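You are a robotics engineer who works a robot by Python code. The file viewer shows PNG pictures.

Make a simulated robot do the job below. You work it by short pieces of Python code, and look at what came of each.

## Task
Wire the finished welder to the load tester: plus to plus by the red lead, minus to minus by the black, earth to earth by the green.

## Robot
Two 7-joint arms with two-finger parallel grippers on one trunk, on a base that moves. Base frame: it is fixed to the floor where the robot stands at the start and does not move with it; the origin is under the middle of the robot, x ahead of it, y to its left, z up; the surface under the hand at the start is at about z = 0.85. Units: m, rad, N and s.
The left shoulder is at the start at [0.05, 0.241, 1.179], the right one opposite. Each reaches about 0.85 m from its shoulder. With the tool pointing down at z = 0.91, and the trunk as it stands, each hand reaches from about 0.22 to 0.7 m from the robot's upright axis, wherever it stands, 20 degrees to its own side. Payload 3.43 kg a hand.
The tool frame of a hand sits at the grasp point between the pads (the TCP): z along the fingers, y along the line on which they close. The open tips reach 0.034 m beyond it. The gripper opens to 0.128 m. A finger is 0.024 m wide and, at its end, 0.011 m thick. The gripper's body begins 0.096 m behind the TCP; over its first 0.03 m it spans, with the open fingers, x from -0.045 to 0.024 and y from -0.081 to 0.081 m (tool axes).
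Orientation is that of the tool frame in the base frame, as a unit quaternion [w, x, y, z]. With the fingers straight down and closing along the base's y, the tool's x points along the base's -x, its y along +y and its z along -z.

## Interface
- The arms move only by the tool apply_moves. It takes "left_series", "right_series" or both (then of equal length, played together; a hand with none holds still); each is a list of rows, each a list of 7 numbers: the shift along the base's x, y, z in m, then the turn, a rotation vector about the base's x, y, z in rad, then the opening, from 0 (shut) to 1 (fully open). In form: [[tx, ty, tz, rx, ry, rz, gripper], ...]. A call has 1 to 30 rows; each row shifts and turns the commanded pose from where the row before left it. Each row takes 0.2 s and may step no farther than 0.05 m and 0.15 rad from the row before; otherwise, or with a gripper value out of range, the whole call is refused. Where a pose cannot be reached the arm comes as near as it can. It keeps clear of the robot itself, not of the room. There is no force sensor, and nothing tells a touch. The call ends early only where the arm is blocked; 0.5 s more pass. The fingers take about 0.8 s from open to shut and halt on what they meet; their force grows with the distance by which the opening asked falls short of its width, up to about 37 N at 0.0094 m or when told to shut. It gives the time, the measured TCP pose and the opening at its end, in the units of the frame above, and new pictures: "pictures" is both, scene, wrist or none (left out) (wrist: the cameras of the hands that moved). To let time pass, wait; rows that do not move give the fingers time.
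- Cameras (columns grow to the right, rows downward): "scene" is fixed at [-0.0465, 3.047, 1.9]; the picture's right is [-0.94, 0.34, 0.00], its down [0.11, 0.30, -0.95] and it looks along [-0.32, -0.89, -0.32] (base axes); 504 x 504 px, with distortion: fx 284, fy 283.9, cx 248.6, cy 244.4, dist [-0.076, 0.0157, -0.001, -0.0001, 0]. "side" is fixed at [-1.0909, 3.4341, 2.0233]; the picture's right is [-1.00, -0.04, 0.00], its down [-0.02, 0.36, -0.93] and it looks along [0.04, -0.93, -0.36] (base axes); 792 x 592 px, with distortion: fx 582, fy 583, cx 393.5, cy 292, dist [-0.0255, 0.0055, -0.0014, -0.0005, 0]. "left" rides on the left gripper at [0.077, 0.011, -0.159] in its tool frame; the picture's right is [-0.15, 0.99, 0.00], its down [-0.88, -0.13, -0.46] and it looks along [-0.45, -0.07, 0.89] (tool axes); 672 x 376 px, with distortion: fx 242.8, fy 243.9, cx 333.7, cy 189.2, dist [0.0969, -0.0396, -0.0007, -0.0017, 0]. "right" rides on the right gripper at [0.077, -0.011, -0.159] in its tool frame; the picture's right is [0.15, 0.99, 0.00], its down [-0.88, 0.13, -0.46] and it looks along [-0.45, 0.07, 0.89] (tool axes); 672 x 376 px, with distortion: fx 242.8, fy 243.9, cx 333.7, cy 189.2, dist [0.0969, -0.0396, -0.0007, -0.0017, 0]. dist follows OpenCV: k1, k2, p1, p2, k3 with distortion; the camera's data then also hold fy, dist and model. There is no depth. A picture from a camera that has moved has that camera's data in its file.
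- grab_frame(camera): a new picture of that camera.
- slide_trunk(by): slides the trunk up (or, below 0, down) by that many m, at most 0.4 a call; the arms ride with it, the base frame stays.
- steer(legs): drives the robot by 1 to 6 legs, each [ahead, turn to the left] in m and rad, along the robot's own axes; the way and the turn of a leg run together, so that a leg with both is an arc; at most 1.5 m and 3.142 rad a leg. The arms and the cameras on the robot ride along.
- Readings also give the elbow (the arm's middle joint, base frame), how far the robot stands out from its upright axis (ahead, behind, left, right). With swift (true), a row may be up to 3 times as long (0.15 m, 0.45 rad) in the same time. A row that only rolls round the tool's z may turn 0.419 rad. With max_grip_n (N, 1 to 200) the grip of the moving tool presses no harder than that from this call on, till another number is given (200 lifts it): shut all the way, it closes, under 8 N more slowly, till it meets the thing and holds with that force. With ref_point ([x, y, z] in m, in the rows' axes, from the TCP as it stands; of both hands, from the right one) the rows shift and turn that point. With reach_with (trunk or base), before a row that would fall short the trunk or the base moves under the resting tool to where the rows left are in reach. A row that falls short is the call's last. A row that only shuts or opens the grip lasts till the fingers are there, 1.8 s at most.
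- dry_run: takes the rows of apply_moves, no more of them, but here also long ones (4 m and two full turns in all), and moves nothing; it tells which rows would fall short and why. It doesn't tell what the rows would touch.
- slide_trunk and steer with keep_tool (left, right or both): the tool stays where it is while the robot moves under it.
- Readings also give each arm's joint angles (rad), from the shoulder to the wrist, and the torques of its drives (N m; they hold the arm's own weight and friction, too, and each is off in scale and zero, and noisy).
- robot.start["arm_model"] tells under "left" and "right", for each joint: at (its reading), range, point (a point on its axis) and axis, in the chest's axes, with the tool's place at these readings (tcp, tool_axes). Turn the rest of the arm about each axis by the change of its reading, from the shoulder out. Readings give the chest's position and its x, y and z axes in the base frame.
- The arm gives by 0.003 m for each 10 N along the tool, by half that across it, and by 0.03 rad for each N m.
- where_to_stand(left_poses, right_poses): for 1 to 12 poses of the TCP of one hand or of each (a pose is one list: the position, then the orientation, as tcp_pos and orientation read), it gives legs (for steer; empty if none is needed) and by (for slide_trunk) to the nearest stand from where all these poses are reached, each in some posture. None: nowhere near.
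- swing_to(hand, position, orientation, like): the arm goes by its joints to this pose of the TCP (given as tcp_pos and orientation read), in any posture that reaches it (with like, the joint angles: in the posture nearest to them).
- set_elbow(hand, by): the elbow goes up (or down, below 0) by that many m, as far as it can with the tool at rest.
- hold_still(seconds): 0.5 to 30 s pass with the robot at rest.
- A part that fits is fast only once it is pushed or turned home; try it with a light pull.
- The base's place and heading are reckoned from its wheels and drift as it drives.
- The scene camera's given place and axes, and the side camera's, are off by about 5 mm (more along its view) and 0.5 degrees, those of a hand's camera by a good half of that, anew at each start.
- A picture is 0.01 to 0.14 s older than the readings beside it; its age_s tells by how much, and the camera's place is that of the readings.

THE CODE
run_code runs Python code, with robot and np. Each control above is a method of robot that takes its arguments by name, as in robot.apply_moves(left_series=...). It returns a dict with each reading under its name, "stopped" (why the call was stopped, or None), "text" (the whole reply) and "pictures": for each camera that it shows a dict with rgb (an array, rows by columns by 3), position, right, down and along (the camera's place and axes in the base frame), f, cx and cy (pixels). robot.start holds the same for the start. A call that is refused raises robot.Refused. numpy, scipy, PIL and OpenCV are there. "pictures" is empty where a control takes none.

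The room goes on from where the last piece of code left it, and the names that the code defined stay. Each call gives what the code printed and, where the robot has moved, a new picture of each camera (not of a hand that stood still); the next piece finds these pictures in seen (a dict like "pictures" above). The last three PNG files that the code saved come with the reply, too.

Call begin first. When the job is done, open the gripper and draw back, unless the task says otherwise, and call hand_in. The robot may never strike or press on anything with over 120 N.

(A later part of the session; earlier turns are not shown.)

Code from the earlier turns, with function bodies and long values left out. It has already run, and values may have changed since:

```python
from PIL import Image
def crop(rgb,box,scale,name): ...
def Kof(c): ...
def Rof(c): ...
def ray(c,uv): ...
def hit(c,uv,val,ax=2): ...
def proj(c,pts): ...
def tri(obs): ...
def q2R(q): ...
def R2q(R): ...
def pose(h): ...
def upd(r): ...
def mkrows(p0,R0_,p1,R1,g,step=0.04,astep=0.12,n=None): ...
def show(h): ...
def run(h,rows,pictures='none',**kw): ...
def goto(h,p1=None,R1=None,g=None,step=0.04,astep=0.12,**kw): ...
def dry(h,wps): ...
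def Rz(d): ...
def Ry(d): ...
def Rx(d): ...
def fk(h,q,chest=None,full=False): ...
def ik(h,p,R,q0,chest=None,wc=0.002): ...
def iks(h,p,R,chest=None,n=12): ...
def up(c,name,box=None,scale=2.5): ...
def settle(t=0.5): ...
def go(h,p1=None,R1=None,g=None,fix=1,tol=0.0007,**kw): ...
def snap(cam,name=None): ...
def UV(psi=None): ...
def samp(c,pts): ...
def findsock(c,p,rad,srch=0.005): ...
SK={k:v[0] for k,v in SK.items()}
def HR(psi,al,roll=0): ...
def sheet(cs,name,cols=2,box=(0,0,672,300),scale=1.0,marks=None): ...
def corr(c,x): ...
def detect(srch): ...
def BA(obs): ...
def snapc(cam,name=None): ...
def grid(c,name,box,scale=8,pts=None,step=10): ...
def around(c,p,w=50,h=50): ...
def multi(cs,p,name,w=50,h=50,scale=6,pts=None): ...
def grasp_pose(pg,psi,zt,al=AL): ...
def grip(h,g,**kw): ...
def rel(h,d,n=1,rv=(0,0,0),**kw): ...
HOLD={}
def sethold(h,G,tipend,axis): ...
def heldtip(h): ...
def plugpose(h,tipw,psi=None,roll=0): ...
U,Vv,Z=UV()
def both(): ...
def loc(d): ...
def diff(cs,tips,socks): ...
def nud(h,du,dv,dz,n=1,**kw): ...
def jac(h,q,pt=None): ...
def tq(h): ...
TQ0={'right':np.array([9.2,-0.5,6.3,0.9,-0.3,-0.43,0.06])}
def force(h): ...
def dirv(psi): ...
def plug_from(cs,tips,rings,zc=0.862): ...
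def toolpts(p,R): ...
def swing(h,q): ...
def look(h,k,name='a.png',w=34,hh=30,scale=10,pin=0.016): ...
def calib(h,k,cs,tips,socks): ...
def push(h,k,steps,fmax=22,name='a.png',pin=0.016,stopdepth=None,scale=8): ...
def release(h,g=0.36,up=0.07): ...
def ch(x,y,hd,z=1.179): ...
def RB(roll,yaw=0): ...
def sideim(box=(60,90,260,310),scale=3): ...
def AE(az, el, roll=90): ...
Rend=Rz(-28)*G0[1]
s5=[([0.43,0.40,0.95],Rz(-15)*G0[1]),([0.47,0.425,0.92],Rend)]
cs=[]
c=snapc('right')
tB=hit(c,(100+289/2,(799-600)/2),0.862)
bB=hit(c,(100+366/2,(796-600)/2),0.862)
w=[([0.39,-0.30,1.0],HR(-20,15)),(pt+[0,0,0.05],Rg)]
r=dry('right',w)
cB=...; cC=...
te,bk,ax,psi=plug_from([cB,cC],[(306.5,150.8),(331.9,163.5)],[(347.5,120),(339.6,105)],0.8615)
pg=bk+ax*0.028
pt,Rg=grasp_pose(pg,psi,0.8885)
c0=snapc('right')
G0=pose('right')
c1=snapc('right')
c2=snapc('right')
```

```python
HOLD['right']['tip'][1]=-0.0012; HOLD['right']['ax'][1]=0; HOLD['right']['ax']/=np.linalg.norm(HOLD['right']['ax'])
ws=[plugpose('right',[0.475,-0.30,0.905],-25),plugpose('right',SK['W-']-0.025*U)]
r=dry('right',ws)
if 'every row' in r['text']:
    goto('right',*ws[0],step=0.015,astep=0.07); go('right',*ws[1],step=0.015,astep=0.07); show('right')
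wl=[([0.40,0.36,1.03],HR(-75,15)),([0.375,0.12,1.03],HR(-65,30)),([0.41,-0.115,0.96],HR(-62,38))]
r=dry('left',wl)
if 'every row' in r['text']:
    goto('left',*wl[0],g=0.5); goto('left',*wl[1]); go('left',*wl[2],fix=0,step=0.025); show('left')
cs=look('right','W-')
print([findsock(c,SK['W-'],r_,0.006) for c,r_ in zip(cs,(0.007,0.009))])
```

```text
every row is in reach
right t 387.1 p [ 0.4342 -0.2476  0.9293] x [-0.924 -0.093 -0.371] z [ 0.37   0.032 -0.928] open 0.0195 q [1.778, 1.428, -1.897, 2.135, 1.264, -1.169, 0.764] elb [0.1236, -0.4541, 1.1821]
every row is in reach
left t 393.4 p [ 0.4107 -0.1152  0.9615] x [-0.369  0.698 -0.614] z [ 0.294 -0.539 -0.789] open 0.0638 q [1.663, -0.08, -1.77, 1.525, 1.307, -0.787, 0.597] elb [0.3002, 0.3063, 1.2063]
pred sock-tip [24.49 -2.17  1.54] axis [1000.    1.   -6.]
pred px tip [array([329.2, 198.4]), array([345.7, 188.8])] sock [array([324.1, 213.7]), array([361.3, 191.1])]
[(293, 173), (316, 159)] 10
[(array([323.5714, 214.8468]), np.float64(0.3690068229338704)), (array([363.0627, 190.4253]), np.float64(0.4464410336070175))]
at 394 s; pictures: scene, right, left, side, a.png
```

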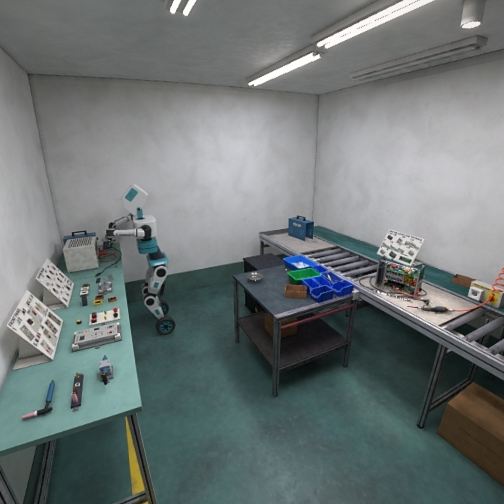

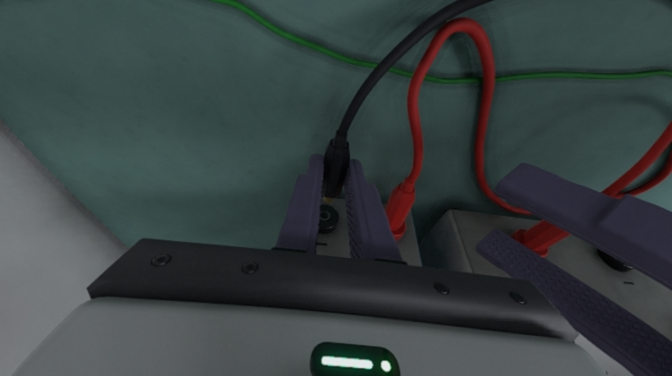

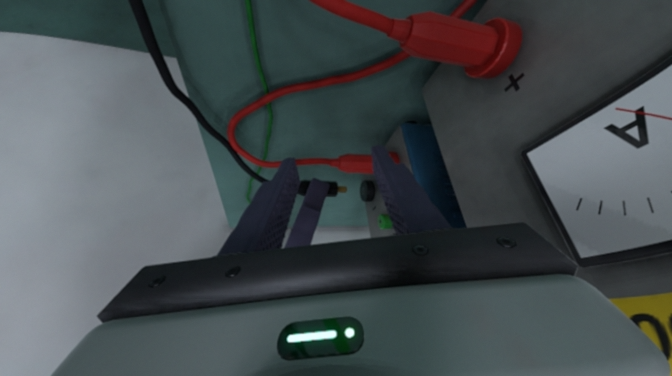

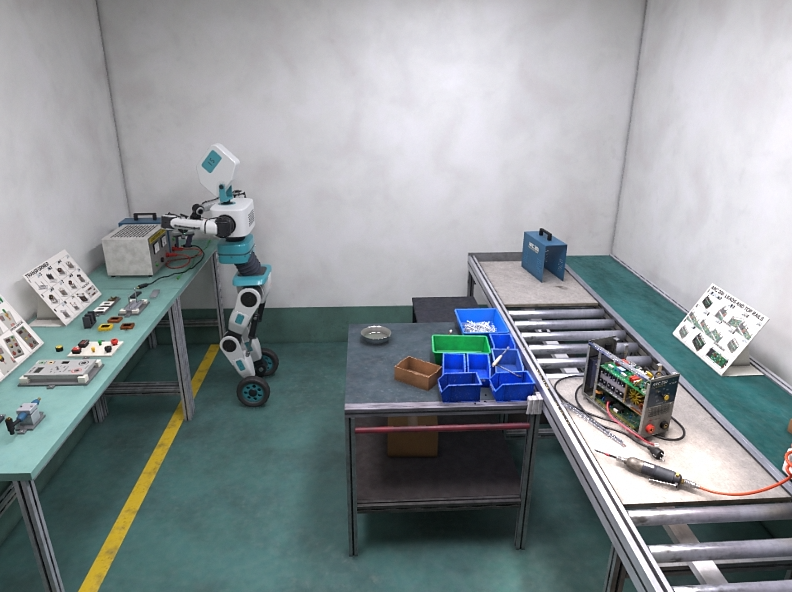

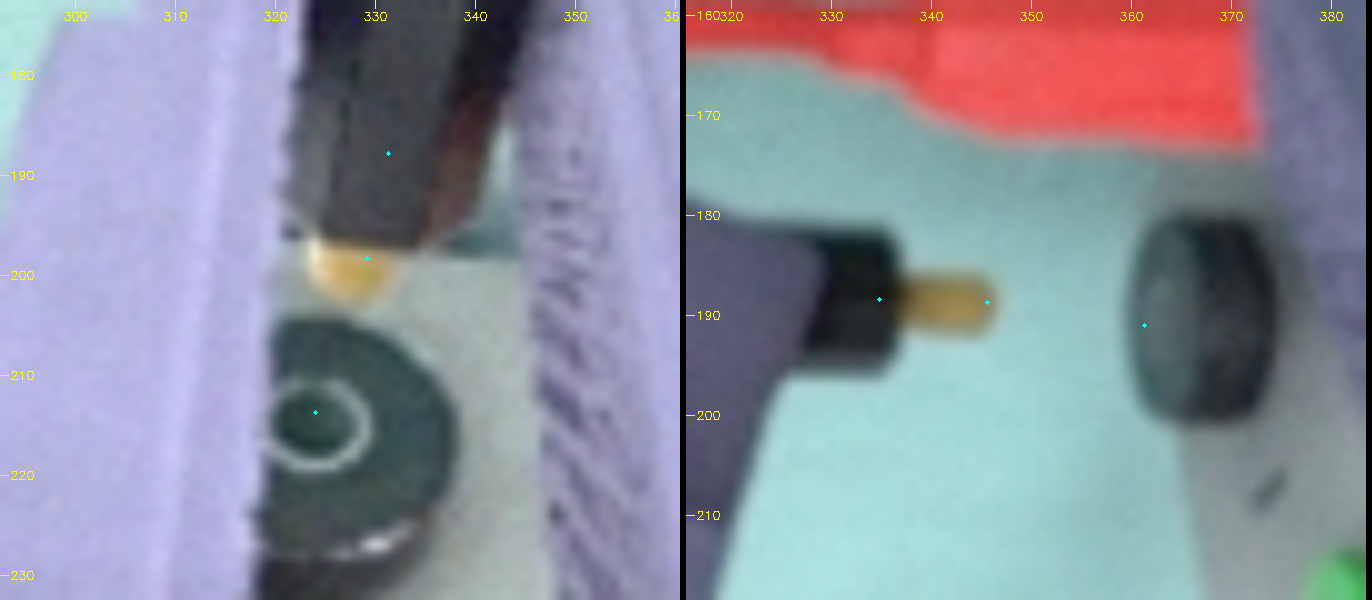

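```python
d=calib('right','W-',cs,[(327.8,199.6),(345.8,189.1)],[(324.0,215.0),(363.1,190.3)])
nud('right',d[0]-5,d[1],d[2],5)
cs=look('right','W-',w=28,hh=26,scale=12)
```

```text
tip [ 0.4882 -0.2448  0.901 ] [array([ 0.1, -0.5]), array([0.2, 0.3])] sock [ 0.5148 -0.243   0.9013] [array([ 0.1, -0.3]), array([0.1, 0.2])] 
sock-tip mm (u,v,z) [26.64 -0.79  0.28]
moved [21.07 -1.36  0.4 ] tq [8.83, -1.7, 6.73, 0.85, -0.31, 0.27, -0.02]
pred sock-tip [ 5.51  0.58 -0.25] axis [1000.    3.   -4.]
pred px tip [array([326.7, 199.8]), array([359.6, 190.8])] sock [array([326.6, 203.1]), array([363.2, 190.6])]
[(299, 172), (330, 164)] 12
at 396 s; pictures: scene, right, side, a.png
```

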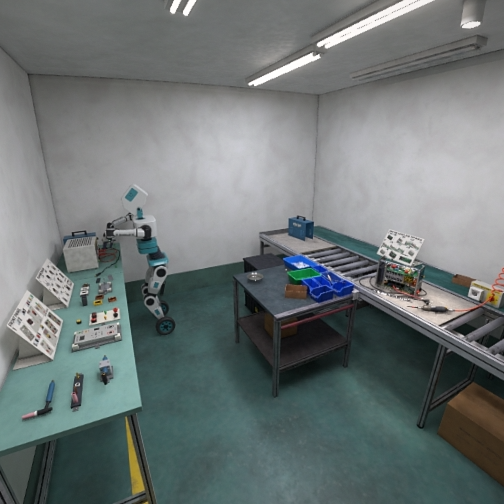

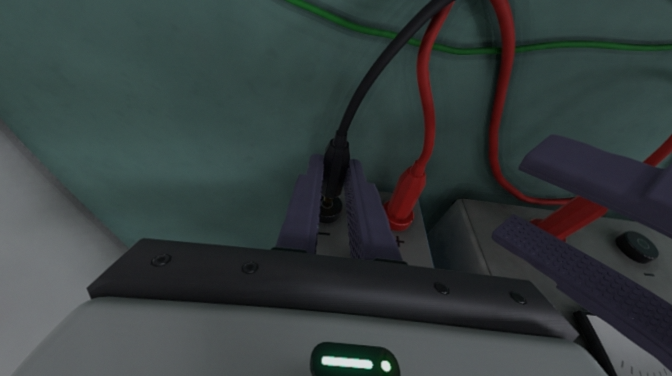

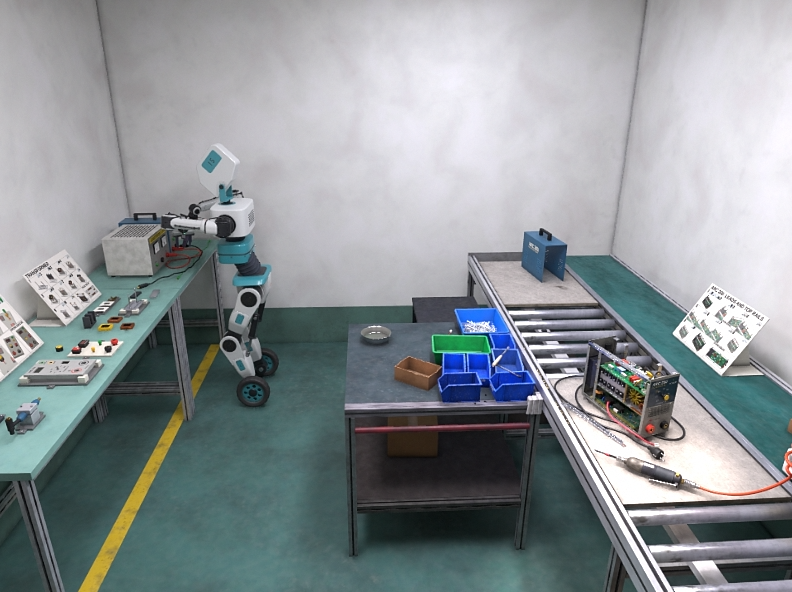

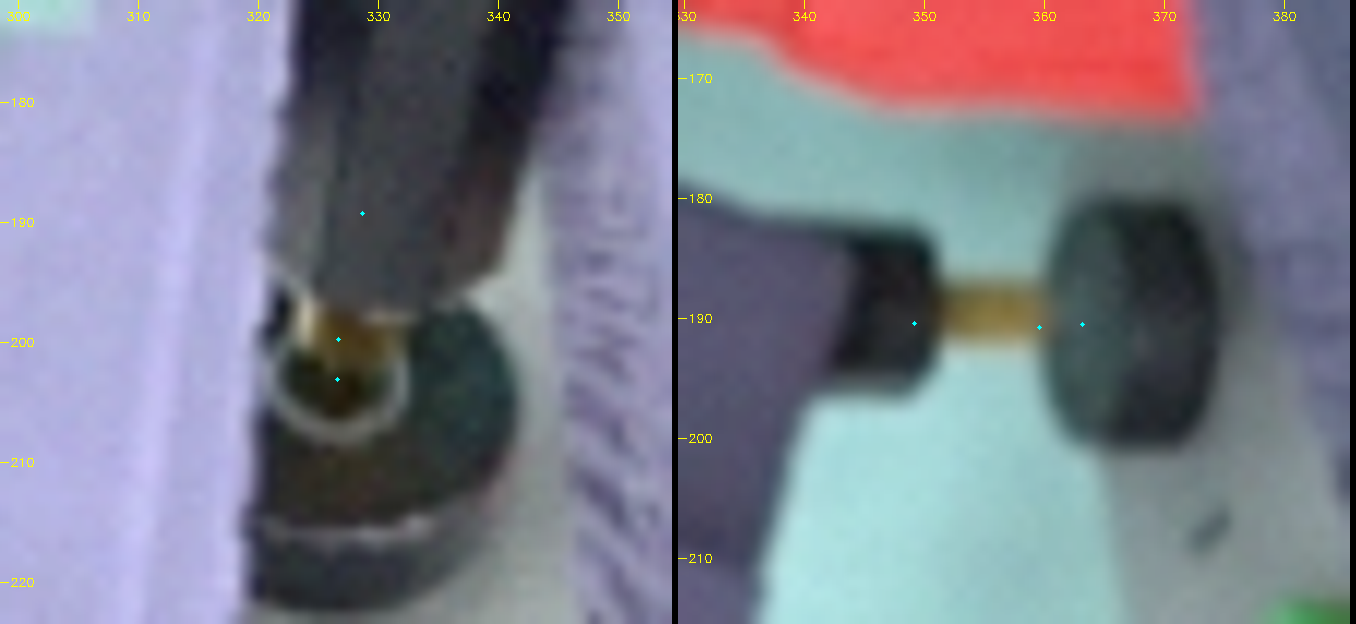

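```python
d=calib('right','W-',cs,[(327.8,199.4),(359.8,189.9)],[(326.7,203.4),(363.4,190.6)])
nud('right',2,d[1],d[2],1)
TQ0['right']=tq('right')
push('right','W-',[4,4,4],fmax=9)
```

```text
tip [ 0.5093 -0.2431  0.9007] [array([ 0., -0.]), array([0., 0.])] sock [ 0.515  -0.2429  0.9014] [array([ 0., -0.]), array([0., 0.])] 
sock-tip mm (u,v,z) [ 5.65 -0.36  0.72]
moved [1.54 0.35 1.2 ] tq [8.81, -1.88, 6.79, 0.74, -0.3, 0.29, 0.05]
moved [ 5.17 -1.61  0.2 ] tq [8.93, -1.74, 6.82, 0.47, -0.29, 0.27, -0.02]
   sock-tip [-1.06  0.9  -0.68] axis [1000.    3.   -4.] F [-0.1 -0.1  0.2]
moved [ 2.  -0.1 -0.8] tq [9.45, -2.85, 7.04, 0.47, -0.53, 0.8, 0.02]
   sock-tip [-2.93  1.16  0.35] axis [1000.    1.   -9.] F [ 2.7  0.7 -0.8]
moved [1.95 0.41 1.6 ] tq [10.17, -3.35, 8.2, -0.49, -1.01, 1.24, 0.01]
   sock-tip [-4.71  0.66 -0.93] axis [1000.    1.  -14.] F [ 5.4  0.3 -0.6]
at 401 s; pictures: scene, right, side, a.png
```

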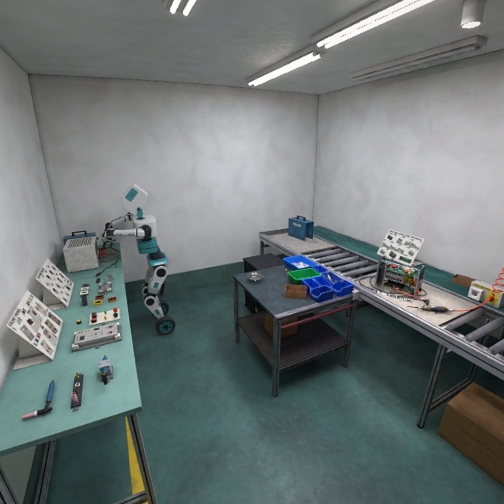

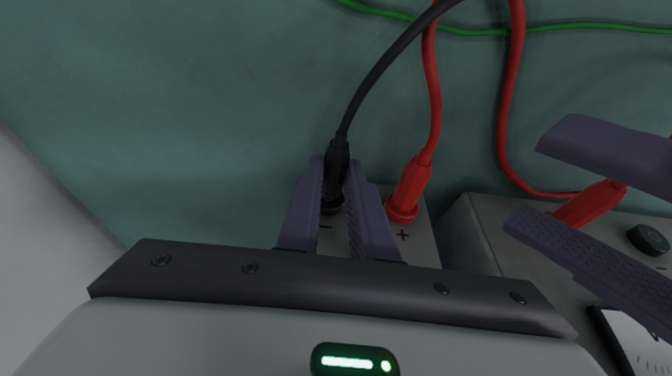

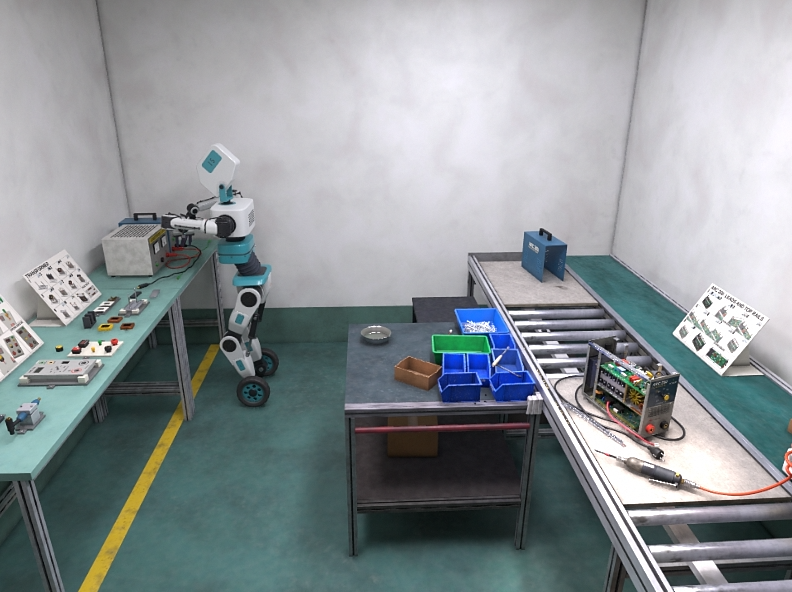

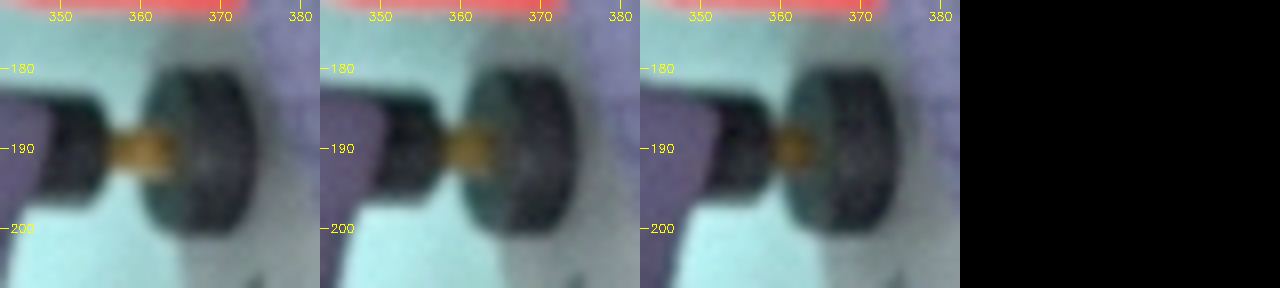

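```python
push('right','W-',[4,4,4,3,3,3,3,3],fmax=19)
```

```text
moved [ 3.82  0.03 -1.5 ] tq [10.5, -3.2, 8.11, -1.03, -1.3, 1.66, 0.02]
   sock-tip [-8.53  0.64  0.57] axis [1000.    1.  -14.] F [ 8.2  0.2 -1.9]
moved [2.05 0.4  0.2 ] tq [11.69, -4.44, 9.11, -1.74, -1.89, 2.48, 0.05]
   sock-tip [-10.39   0.31   0.71] axis [1000.    1.  -21.] F [12.7  0.6 -2.4]
moved [ 0.32 -1.84 -0.1 ] tq [12.43, -4.63, 10.15, -2.74, -2.6, 3.29, 0.08]
   sock-tip [-10.54   1.95   1.13] axis [1000.    5.  -27.] F [17.6  0.3 -3.4]
moved [4.37 1.48 0.  ] tq [12.96, -3.93, 10.08, -2.58, -2.51, 3.22, 0.15]
   sock-tip [-14.9    0.47   1.13] axis [1000.    5.  -27.] F [16.3  0.1 -1.9]
moved [ 0.3  -0.03 -0.1 ] tq [13.53, -5.35, 10.68, -3.36, -2.91, 4.05, 0.13]
   sock-tip [-15.06   0.76   1.46] axis [1000.    0.  -31.] F [21.   0.9 -3.7]
at 407 s; pictures: scene, right, side, a.png
```

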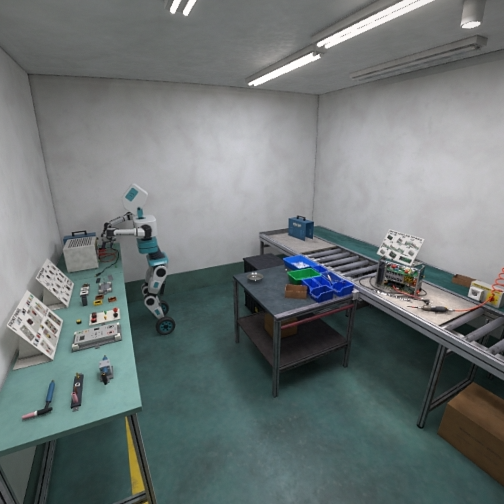

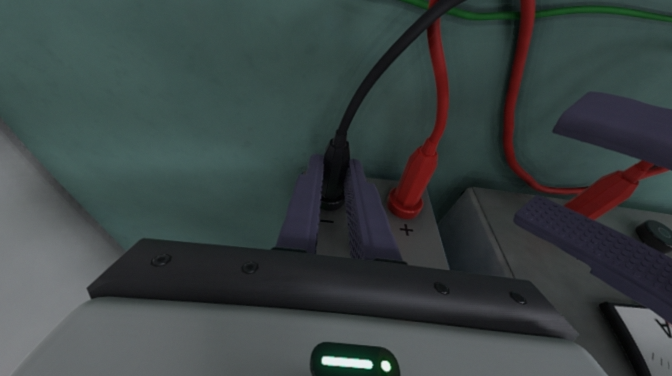

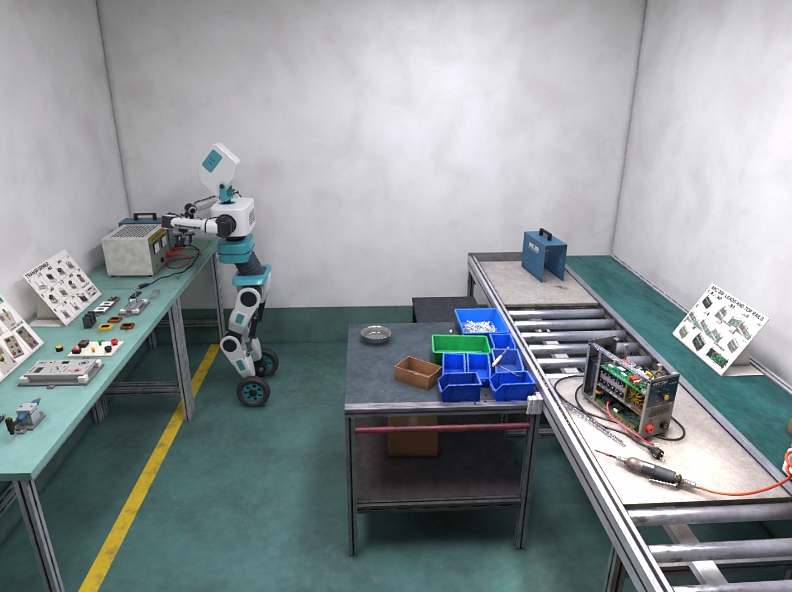

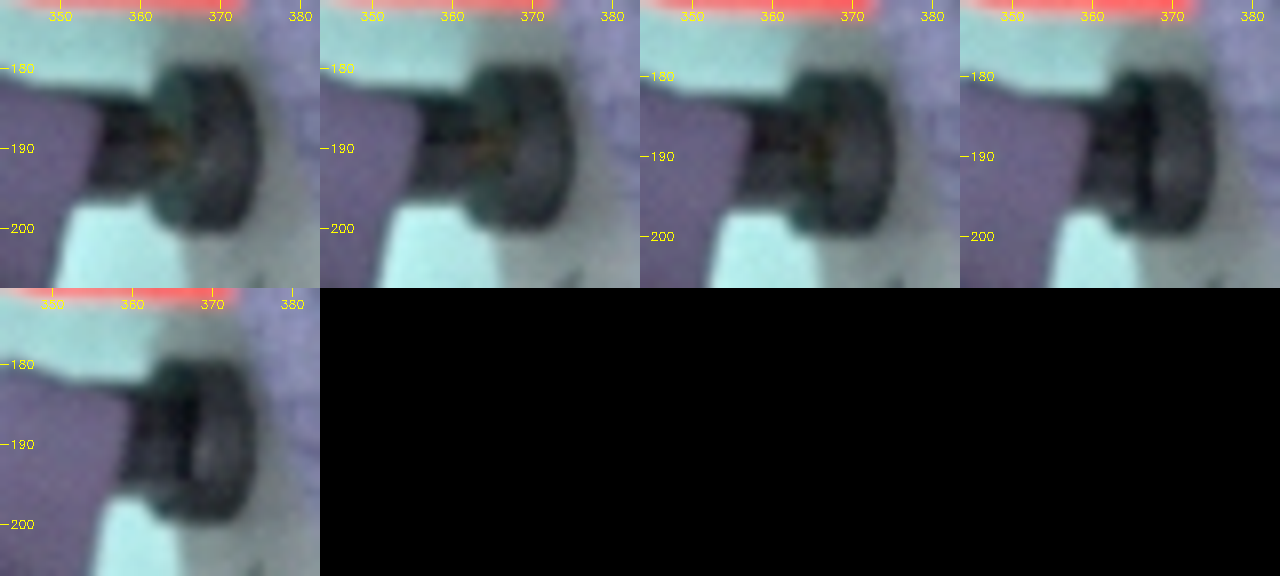

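```python
push('right','W-',[2,-11,-4,-3,-2,-2,-1,-1],fmax=99,name='b.png')
release('right')
c=snapc('left'); grid(c,'a.png',(290,150,400,220),10)
```

```text
moved [ 0.4  -0.04 -0.2 ] tq [14.41, -5.63, 11.97, -3.58, -3.37, 4.91, 0.17]
   sock-tip [-15.34   0.61   1.87] axis [999.   4. -35.] F [24.5  1.4 -3.6]
moved [-1.36 -0.57 -0.5 ] tq [10.67, -3.39, 8.46, 0.08, -0.66, 1.41, 0.13]
   sock-tip [-14.53   1.12   1.4 ] axis [1000.    5.  -17.] F [4.  1.5 1. ]
moved [-0.21 -0.08 -0.2 ] tq [10.71, -1.86, 7.85, 1.42, -0.05, 0.36, 0.13]
   sock-tip [-14.45   1.13   1.36] axis [1000.    5.  -12.] F [-3.4  0.8  5.2]
moved [ 0.39  0.87 -0.1 ] tq [9.02, -0.86, 6.78, 2.03, 0.51, -0.87, 0.12]
   sock-tip [-15.08   0.27   1.02] axis [1000.    5.   -4.] F [-9.1 -0.4  5.7]
moved [-0.72 -0.13  0.1 ] tq [12.75, -3.62, 9.77, -1.99, -1.74, 1.85, 0.03]
F 8.1
moved [-0.22 -0.18 -0.2 ] tq [12.31, -2.25, 9.36, -0.53, -1.13, 0.9, 0.08]
F [ 1.4 -1.1  5.6]
right opening 0.0463
at 417 s; pictures: scene, right, side, b.png, a.png
```

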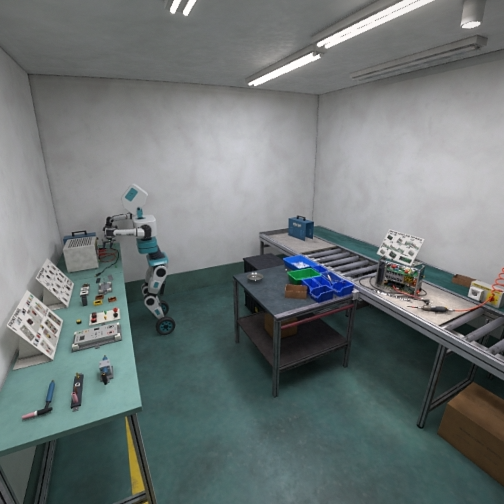

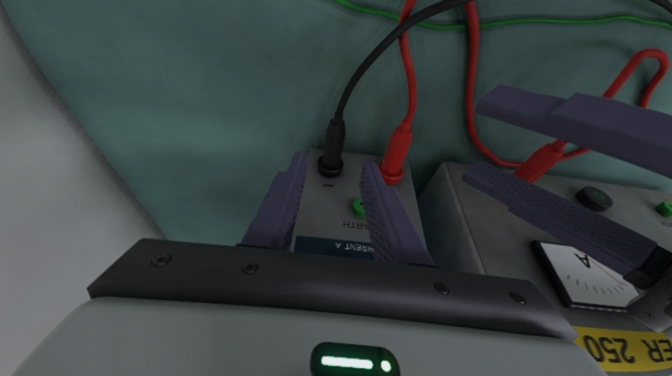

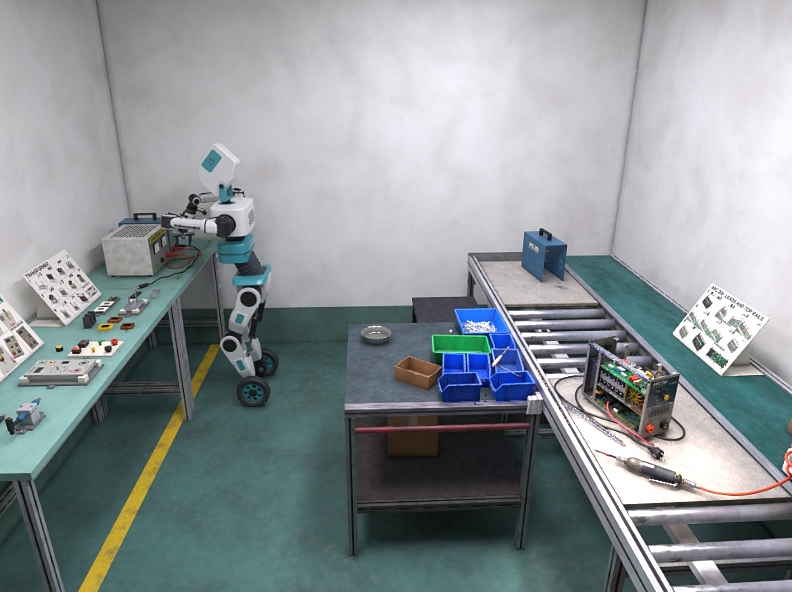

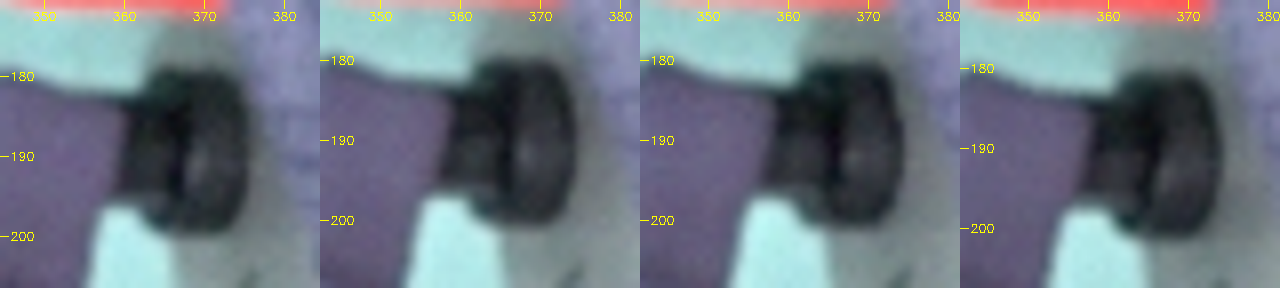

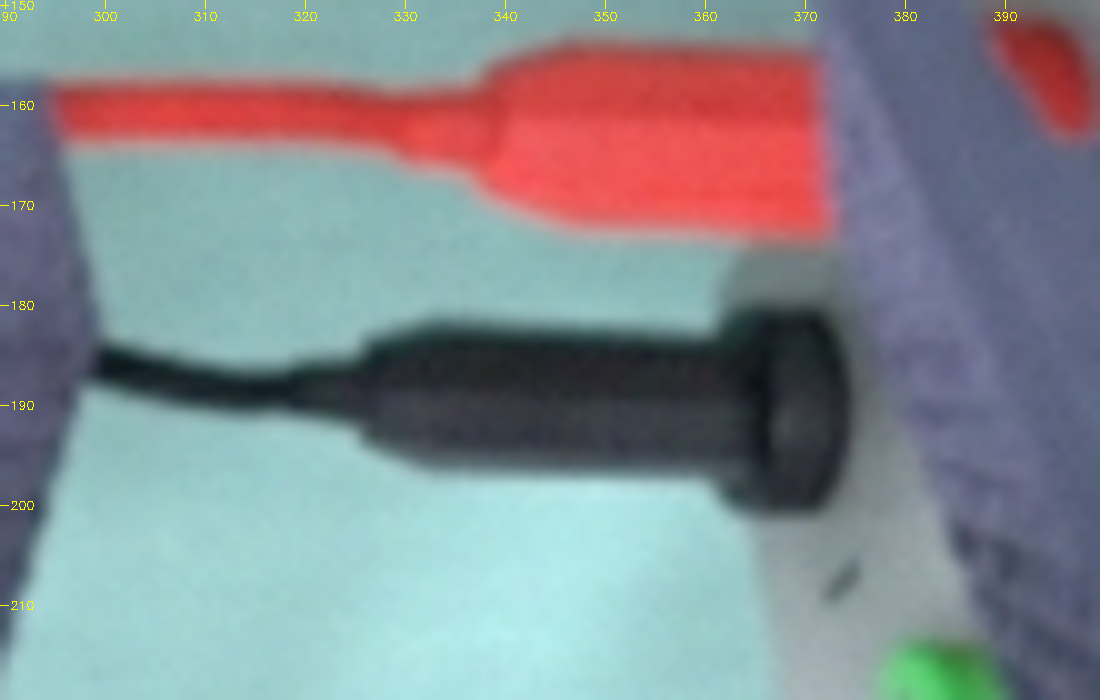

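```python
go('left',[0.37,0.05,1.03],HR(-30,25),fix=0)
go('right',[0.36,-0.2,1.10],HR(20,15),fix=0)
pg=np.array([0.474,0.412,0.8615]); pt,Rg=grasp_pose(pg,66,0.8885)
w=[([0.39,0.33,1.02],HR(20,15)),([0.42,0.38,0.98],HR(35,15)),(pt+[0,0,0.05],Rg)]
r=dry('left',w); print(toolpts(pt,Rg))
if 'every row' in r['text']:
    goto('left',*w[0],g=0.36); go('left',*w[1],fix=0); cB=snapc('left'); go('left',*w[2]); cC=snapc('left'); show('left')
    multi([cB,cC],pg,'a.png',50,50,7)
```

```text
every row is in reach
{'camA': array([0.424, 0.251, 1.009]), 'camB': array([0.379, 0.271, 1.009]), 'bodyA': array([0.37 , 0.377, 0.981]), 'bodyB': array([0.518, 0.311, 0.981]), 'wrist': array([0.433, 0.321, 1.108])}
left t 428.4 p [0.4685 0.4021 0.9377] x [-0.376 -0.849 -0.371] z [ 0.149  0.34  -0.928] open 0.0458 q [1.789, 0.679, -1.948, 1.651, 1.375, -1.487, 2.042] elb [0.2228, 0.5221, 1.2235]
[(282, 107), (280, 81)] 7
at 428 s; pictures: scene, right, left, side, a.png
```

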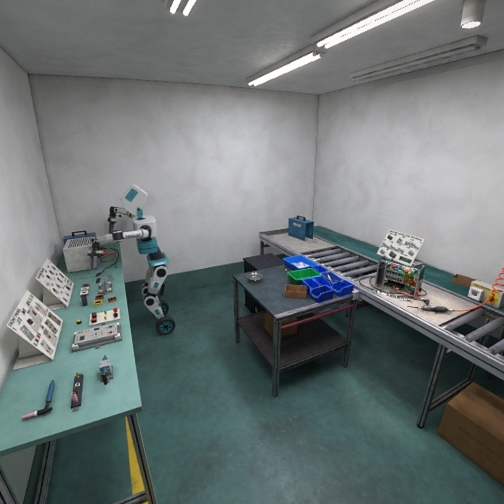

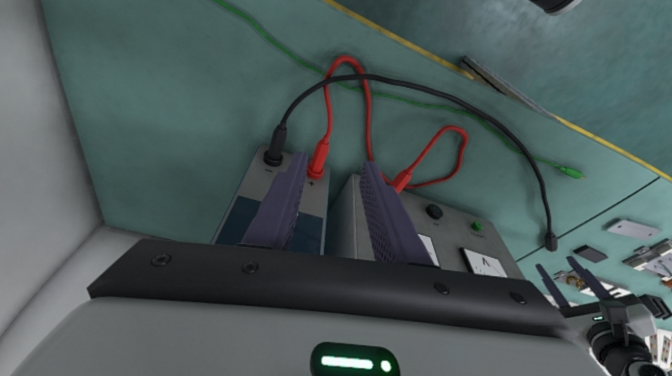

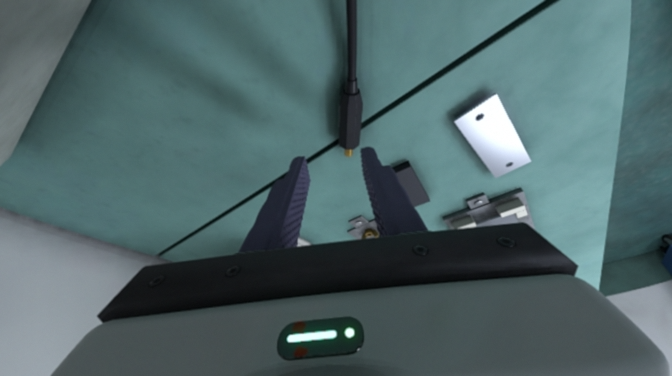

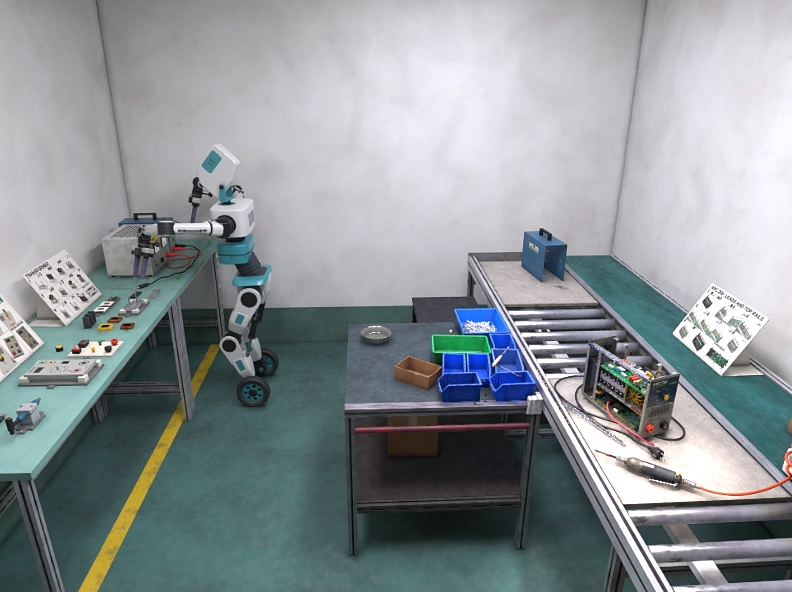

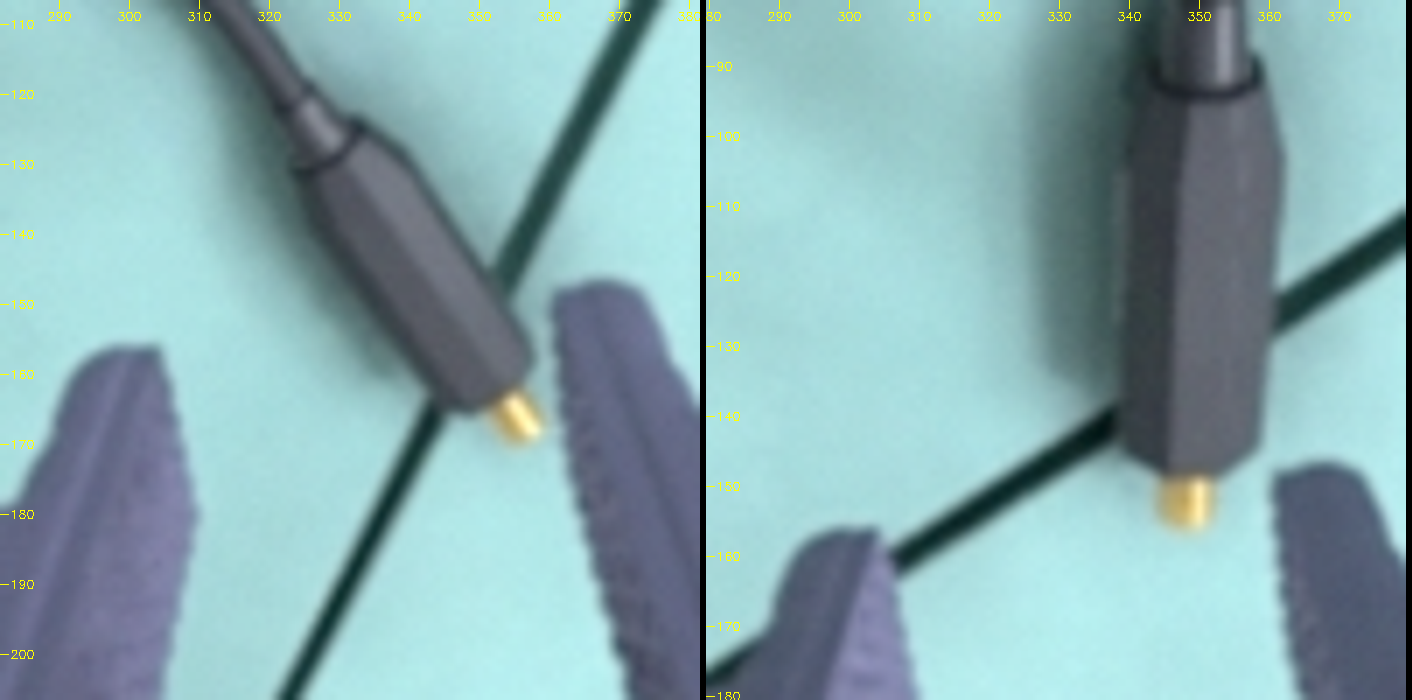

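```python
te,bk,ax,psi=plug_from([cB,cC],[(356.8,167.3),(348.1,153.3)],[(328.3,127.2),(351,90.5)],0.8615)
pg=bk+ax*0.028
pt,Rg=grasp_pose(pg,psi,0.8885); print(pt,toolpts(pt,Rg))
go('left',pt+[0,0,0.025],Rg,fix=0,step=0.02); go('left',pt,Rg,step=0.008,fix=2); show('left'); print(tq('left'))
c0=snapc('left')
grip('left',0.2); grip('left',0.0); G0=pose('left'); c1=snapc('left')
sethold('left',G0,te,ax); print(HOLD['left'])
rel('left',[-0.01,0,0.04],4); c2=snapc('left'); show('left')
Image.fromarray(np.hstack([grid(c,None,(295,115,375,220),6,pts=[te,bk] if c is not c2 else None) for c in (c0,c1,c2)])).save('a.png')
```

```text
tri [0.4734 0.4475 0.8604] [array([-0.1, -0.6]), array([-0.2,  0.8])] [0.4376 0.3873 0.8626] [array([-0.3, -0.7]), array([-0.1,  1. ])]
plane [0.473  0.4467 0.8615] [0.438  0.3877 0.8615] len 0.06864398675061328 psi 59.36072033451397
[0.4467 0.4024 0.8885] {'camA': array([0.384, 0.258, 1.009]), 'camB': array([0.341, 0.283, 1.009]), 'bodyA': array([0.345, 0.389, 0.981]), 'bodyB': array([0.484, 0.306, 0.981]), 'wrist': array([0.401, 0.326, 1.108])}
left t 432.4 p [0.4464 0.4018 0.8884] x [-0.473 -0.795 -0.379] z [ 0.194  0.325 -0.926] open 0.0458 q [1.726, 0.733, -2.012, 1.773, 1.253, -1.384, 2.051] elb [0.2135, 0.5392, 1.2089]
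[13.57 -0.21  5.76 -0.22 -0.49 -0.24 -0.06]
left opening 0.026
left opening 0.019
{'tip': array([-0.0382,  0.0004,  0.0448]), 'ax': array([-0.9255,  0.0022,  0.3787])}
left t 436.9 p [0.4377 0.4038 0.9274] x [-0.473 -0.795 -0.379] z [ 0.194  0.325 -0.926] open 0.019 q [1.819, 0.77, -1.995, 1.838, 1.319, -1.449, 2.033] elb [0.201, 0.5483, 1.229]
at 437 s; pictures: scene, left, side, a.png
```

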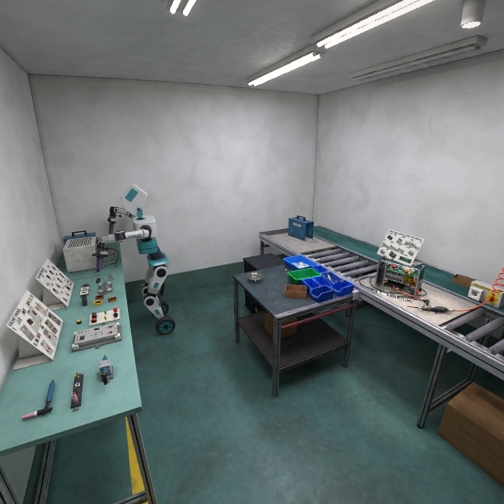

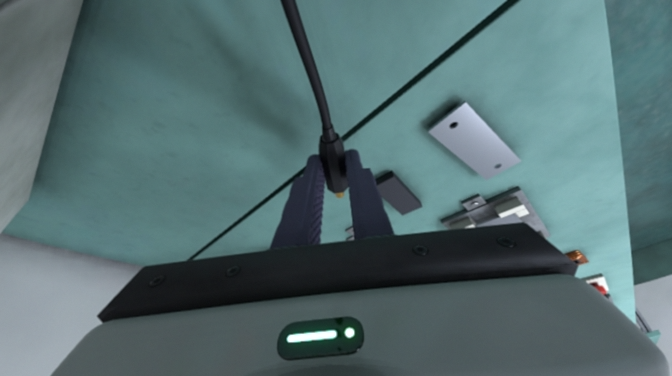

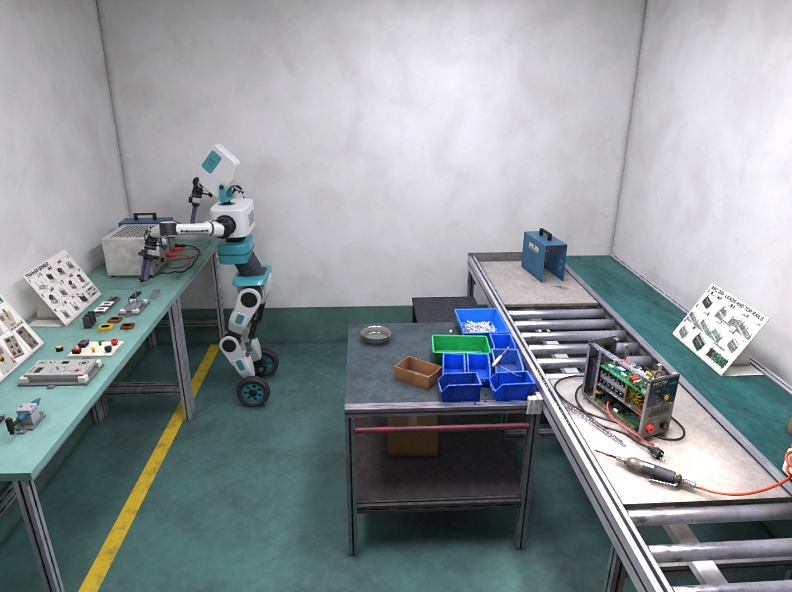

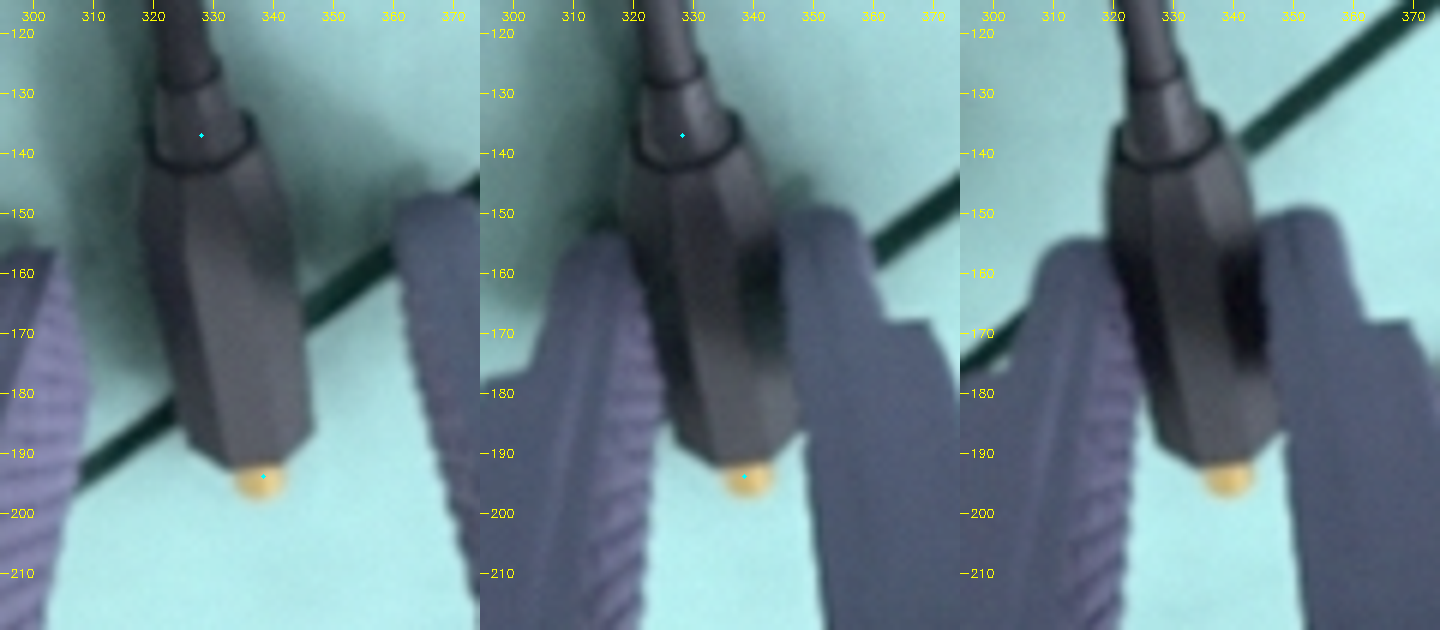

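```python
HOLD['left']['ax'][1]=0; HOLD['left']['ax']/=np.linalg.norm(HOLD['left']['ax'])
ws=[plugpose('left',[0.43,0.40,0.98],40),plugpose('left',[0.425,0.25,0.99],20),plugpose('left',[0.435,0.11,0.96],8),plugpose('left',SK['T-']-0.025*U)]
r=dry('left',ws); cs=[]
if 'every row' in r['text']:
    for w in ws[:-1]: go('left',*w,step=0.018,astep=0.07,fix=0); cs.append(snapc('right'))
    go('left',*ws[-1],step=0.015,astep=0.07); show('left'); cs.append(snapc('right'))
    sheet(cs,'a.png',box=(200,0,672,280),scale=1.6)
```

```text
every row is in reach
left t 447.5 p [0.398  0.0635 0.9345] x [-0.921 -0.089 -0.379] z [ 0.377  0.036 -0.925] open 0.019 q [1.789, 0.042, -1.857, 1.778, 1.339, -1.325, 1.796] elb [0.2956, 0.3423, 1.2397]
at 447 s; pictures: scene, left, side, a.png
```

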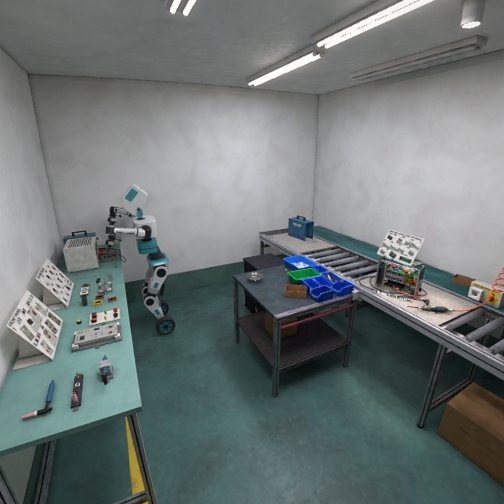

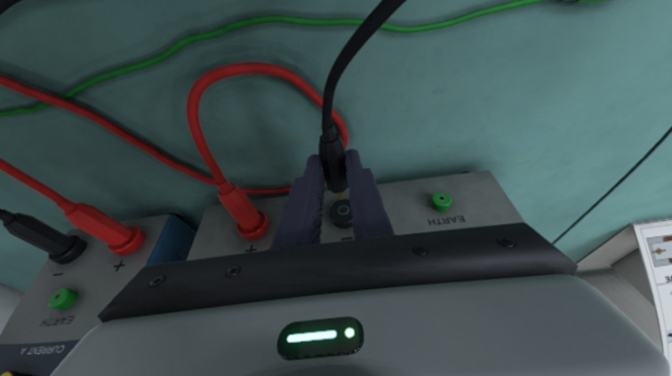

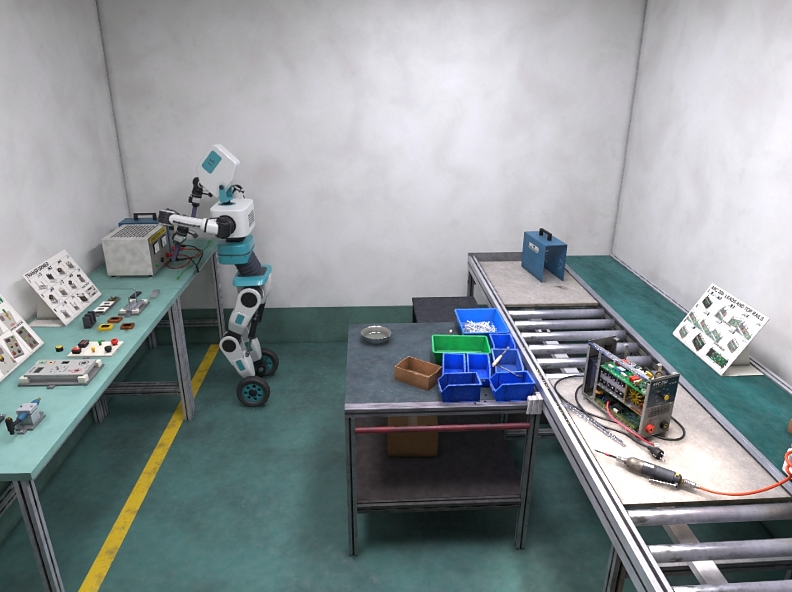

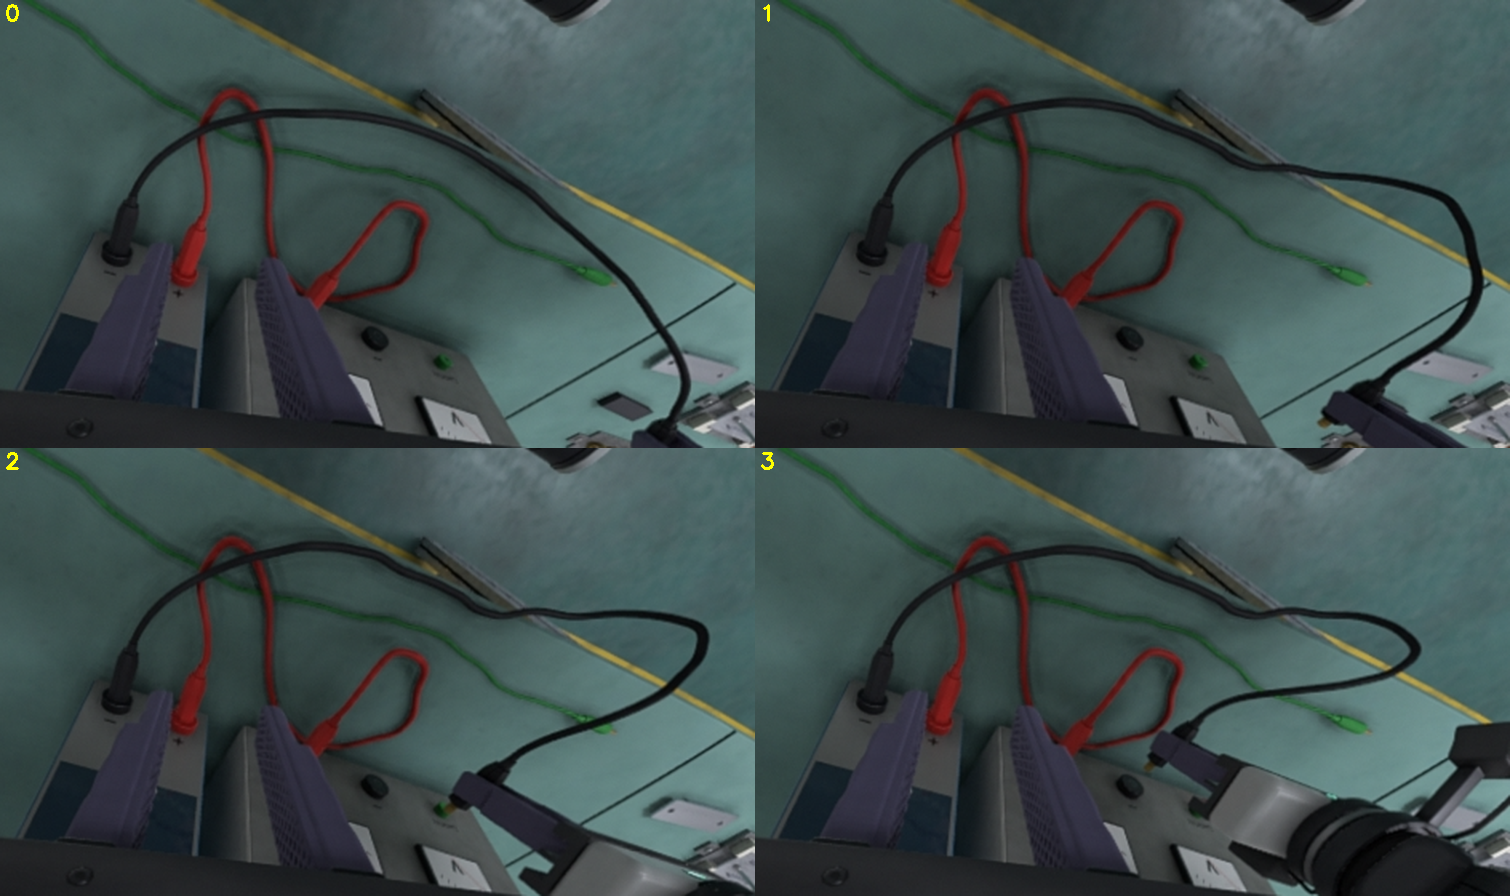

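```python
w=[([0.385,-0.12,1.02],HR(72,38)),([0.402,-0.055,0.962],HR(72,38))]
r=dry('right',w)
if 'every row' in r['text']:
    goto('right',*w[0],g=0.55); go('right',*w[1],fix=0,step=0.02); show('right')
cs=look('left','T-')
print([findsock(c,SK['T-'],r_,0.006) for c,r_ in zip(cs,(0.007,0.009))])
```

```text
every row is in reach
right t 451.9 p [ 0.4018 -0.0564  0.9629] x [-0.243 -0.749 -0.617] z [ 0.187  0.588 -0.787] open 0.0704 q [1.642, 1.241, -1.77, 2.143, 1.744, -0.812, -0.363] elb [0.1785, -0.4329, 1.1859]
pred sock-tip [23.14  0.43 -0.51] axis [1000.   -2.    0.]
pred px tip [array([338.7, 195.8]), array([320. , 189.6])] sock [array([341.6, 209.1]), array([304.2, 190.2])]
[(305, 170), (280, 159)] 10
[(array([342.8008, 208.8626]), np.float64(0.09335034852476554)), (array([304.635 , 189.7592]), np.float64(0.17303669535439026))]
at 452 s; pictures: scene, right, side, a.png
```

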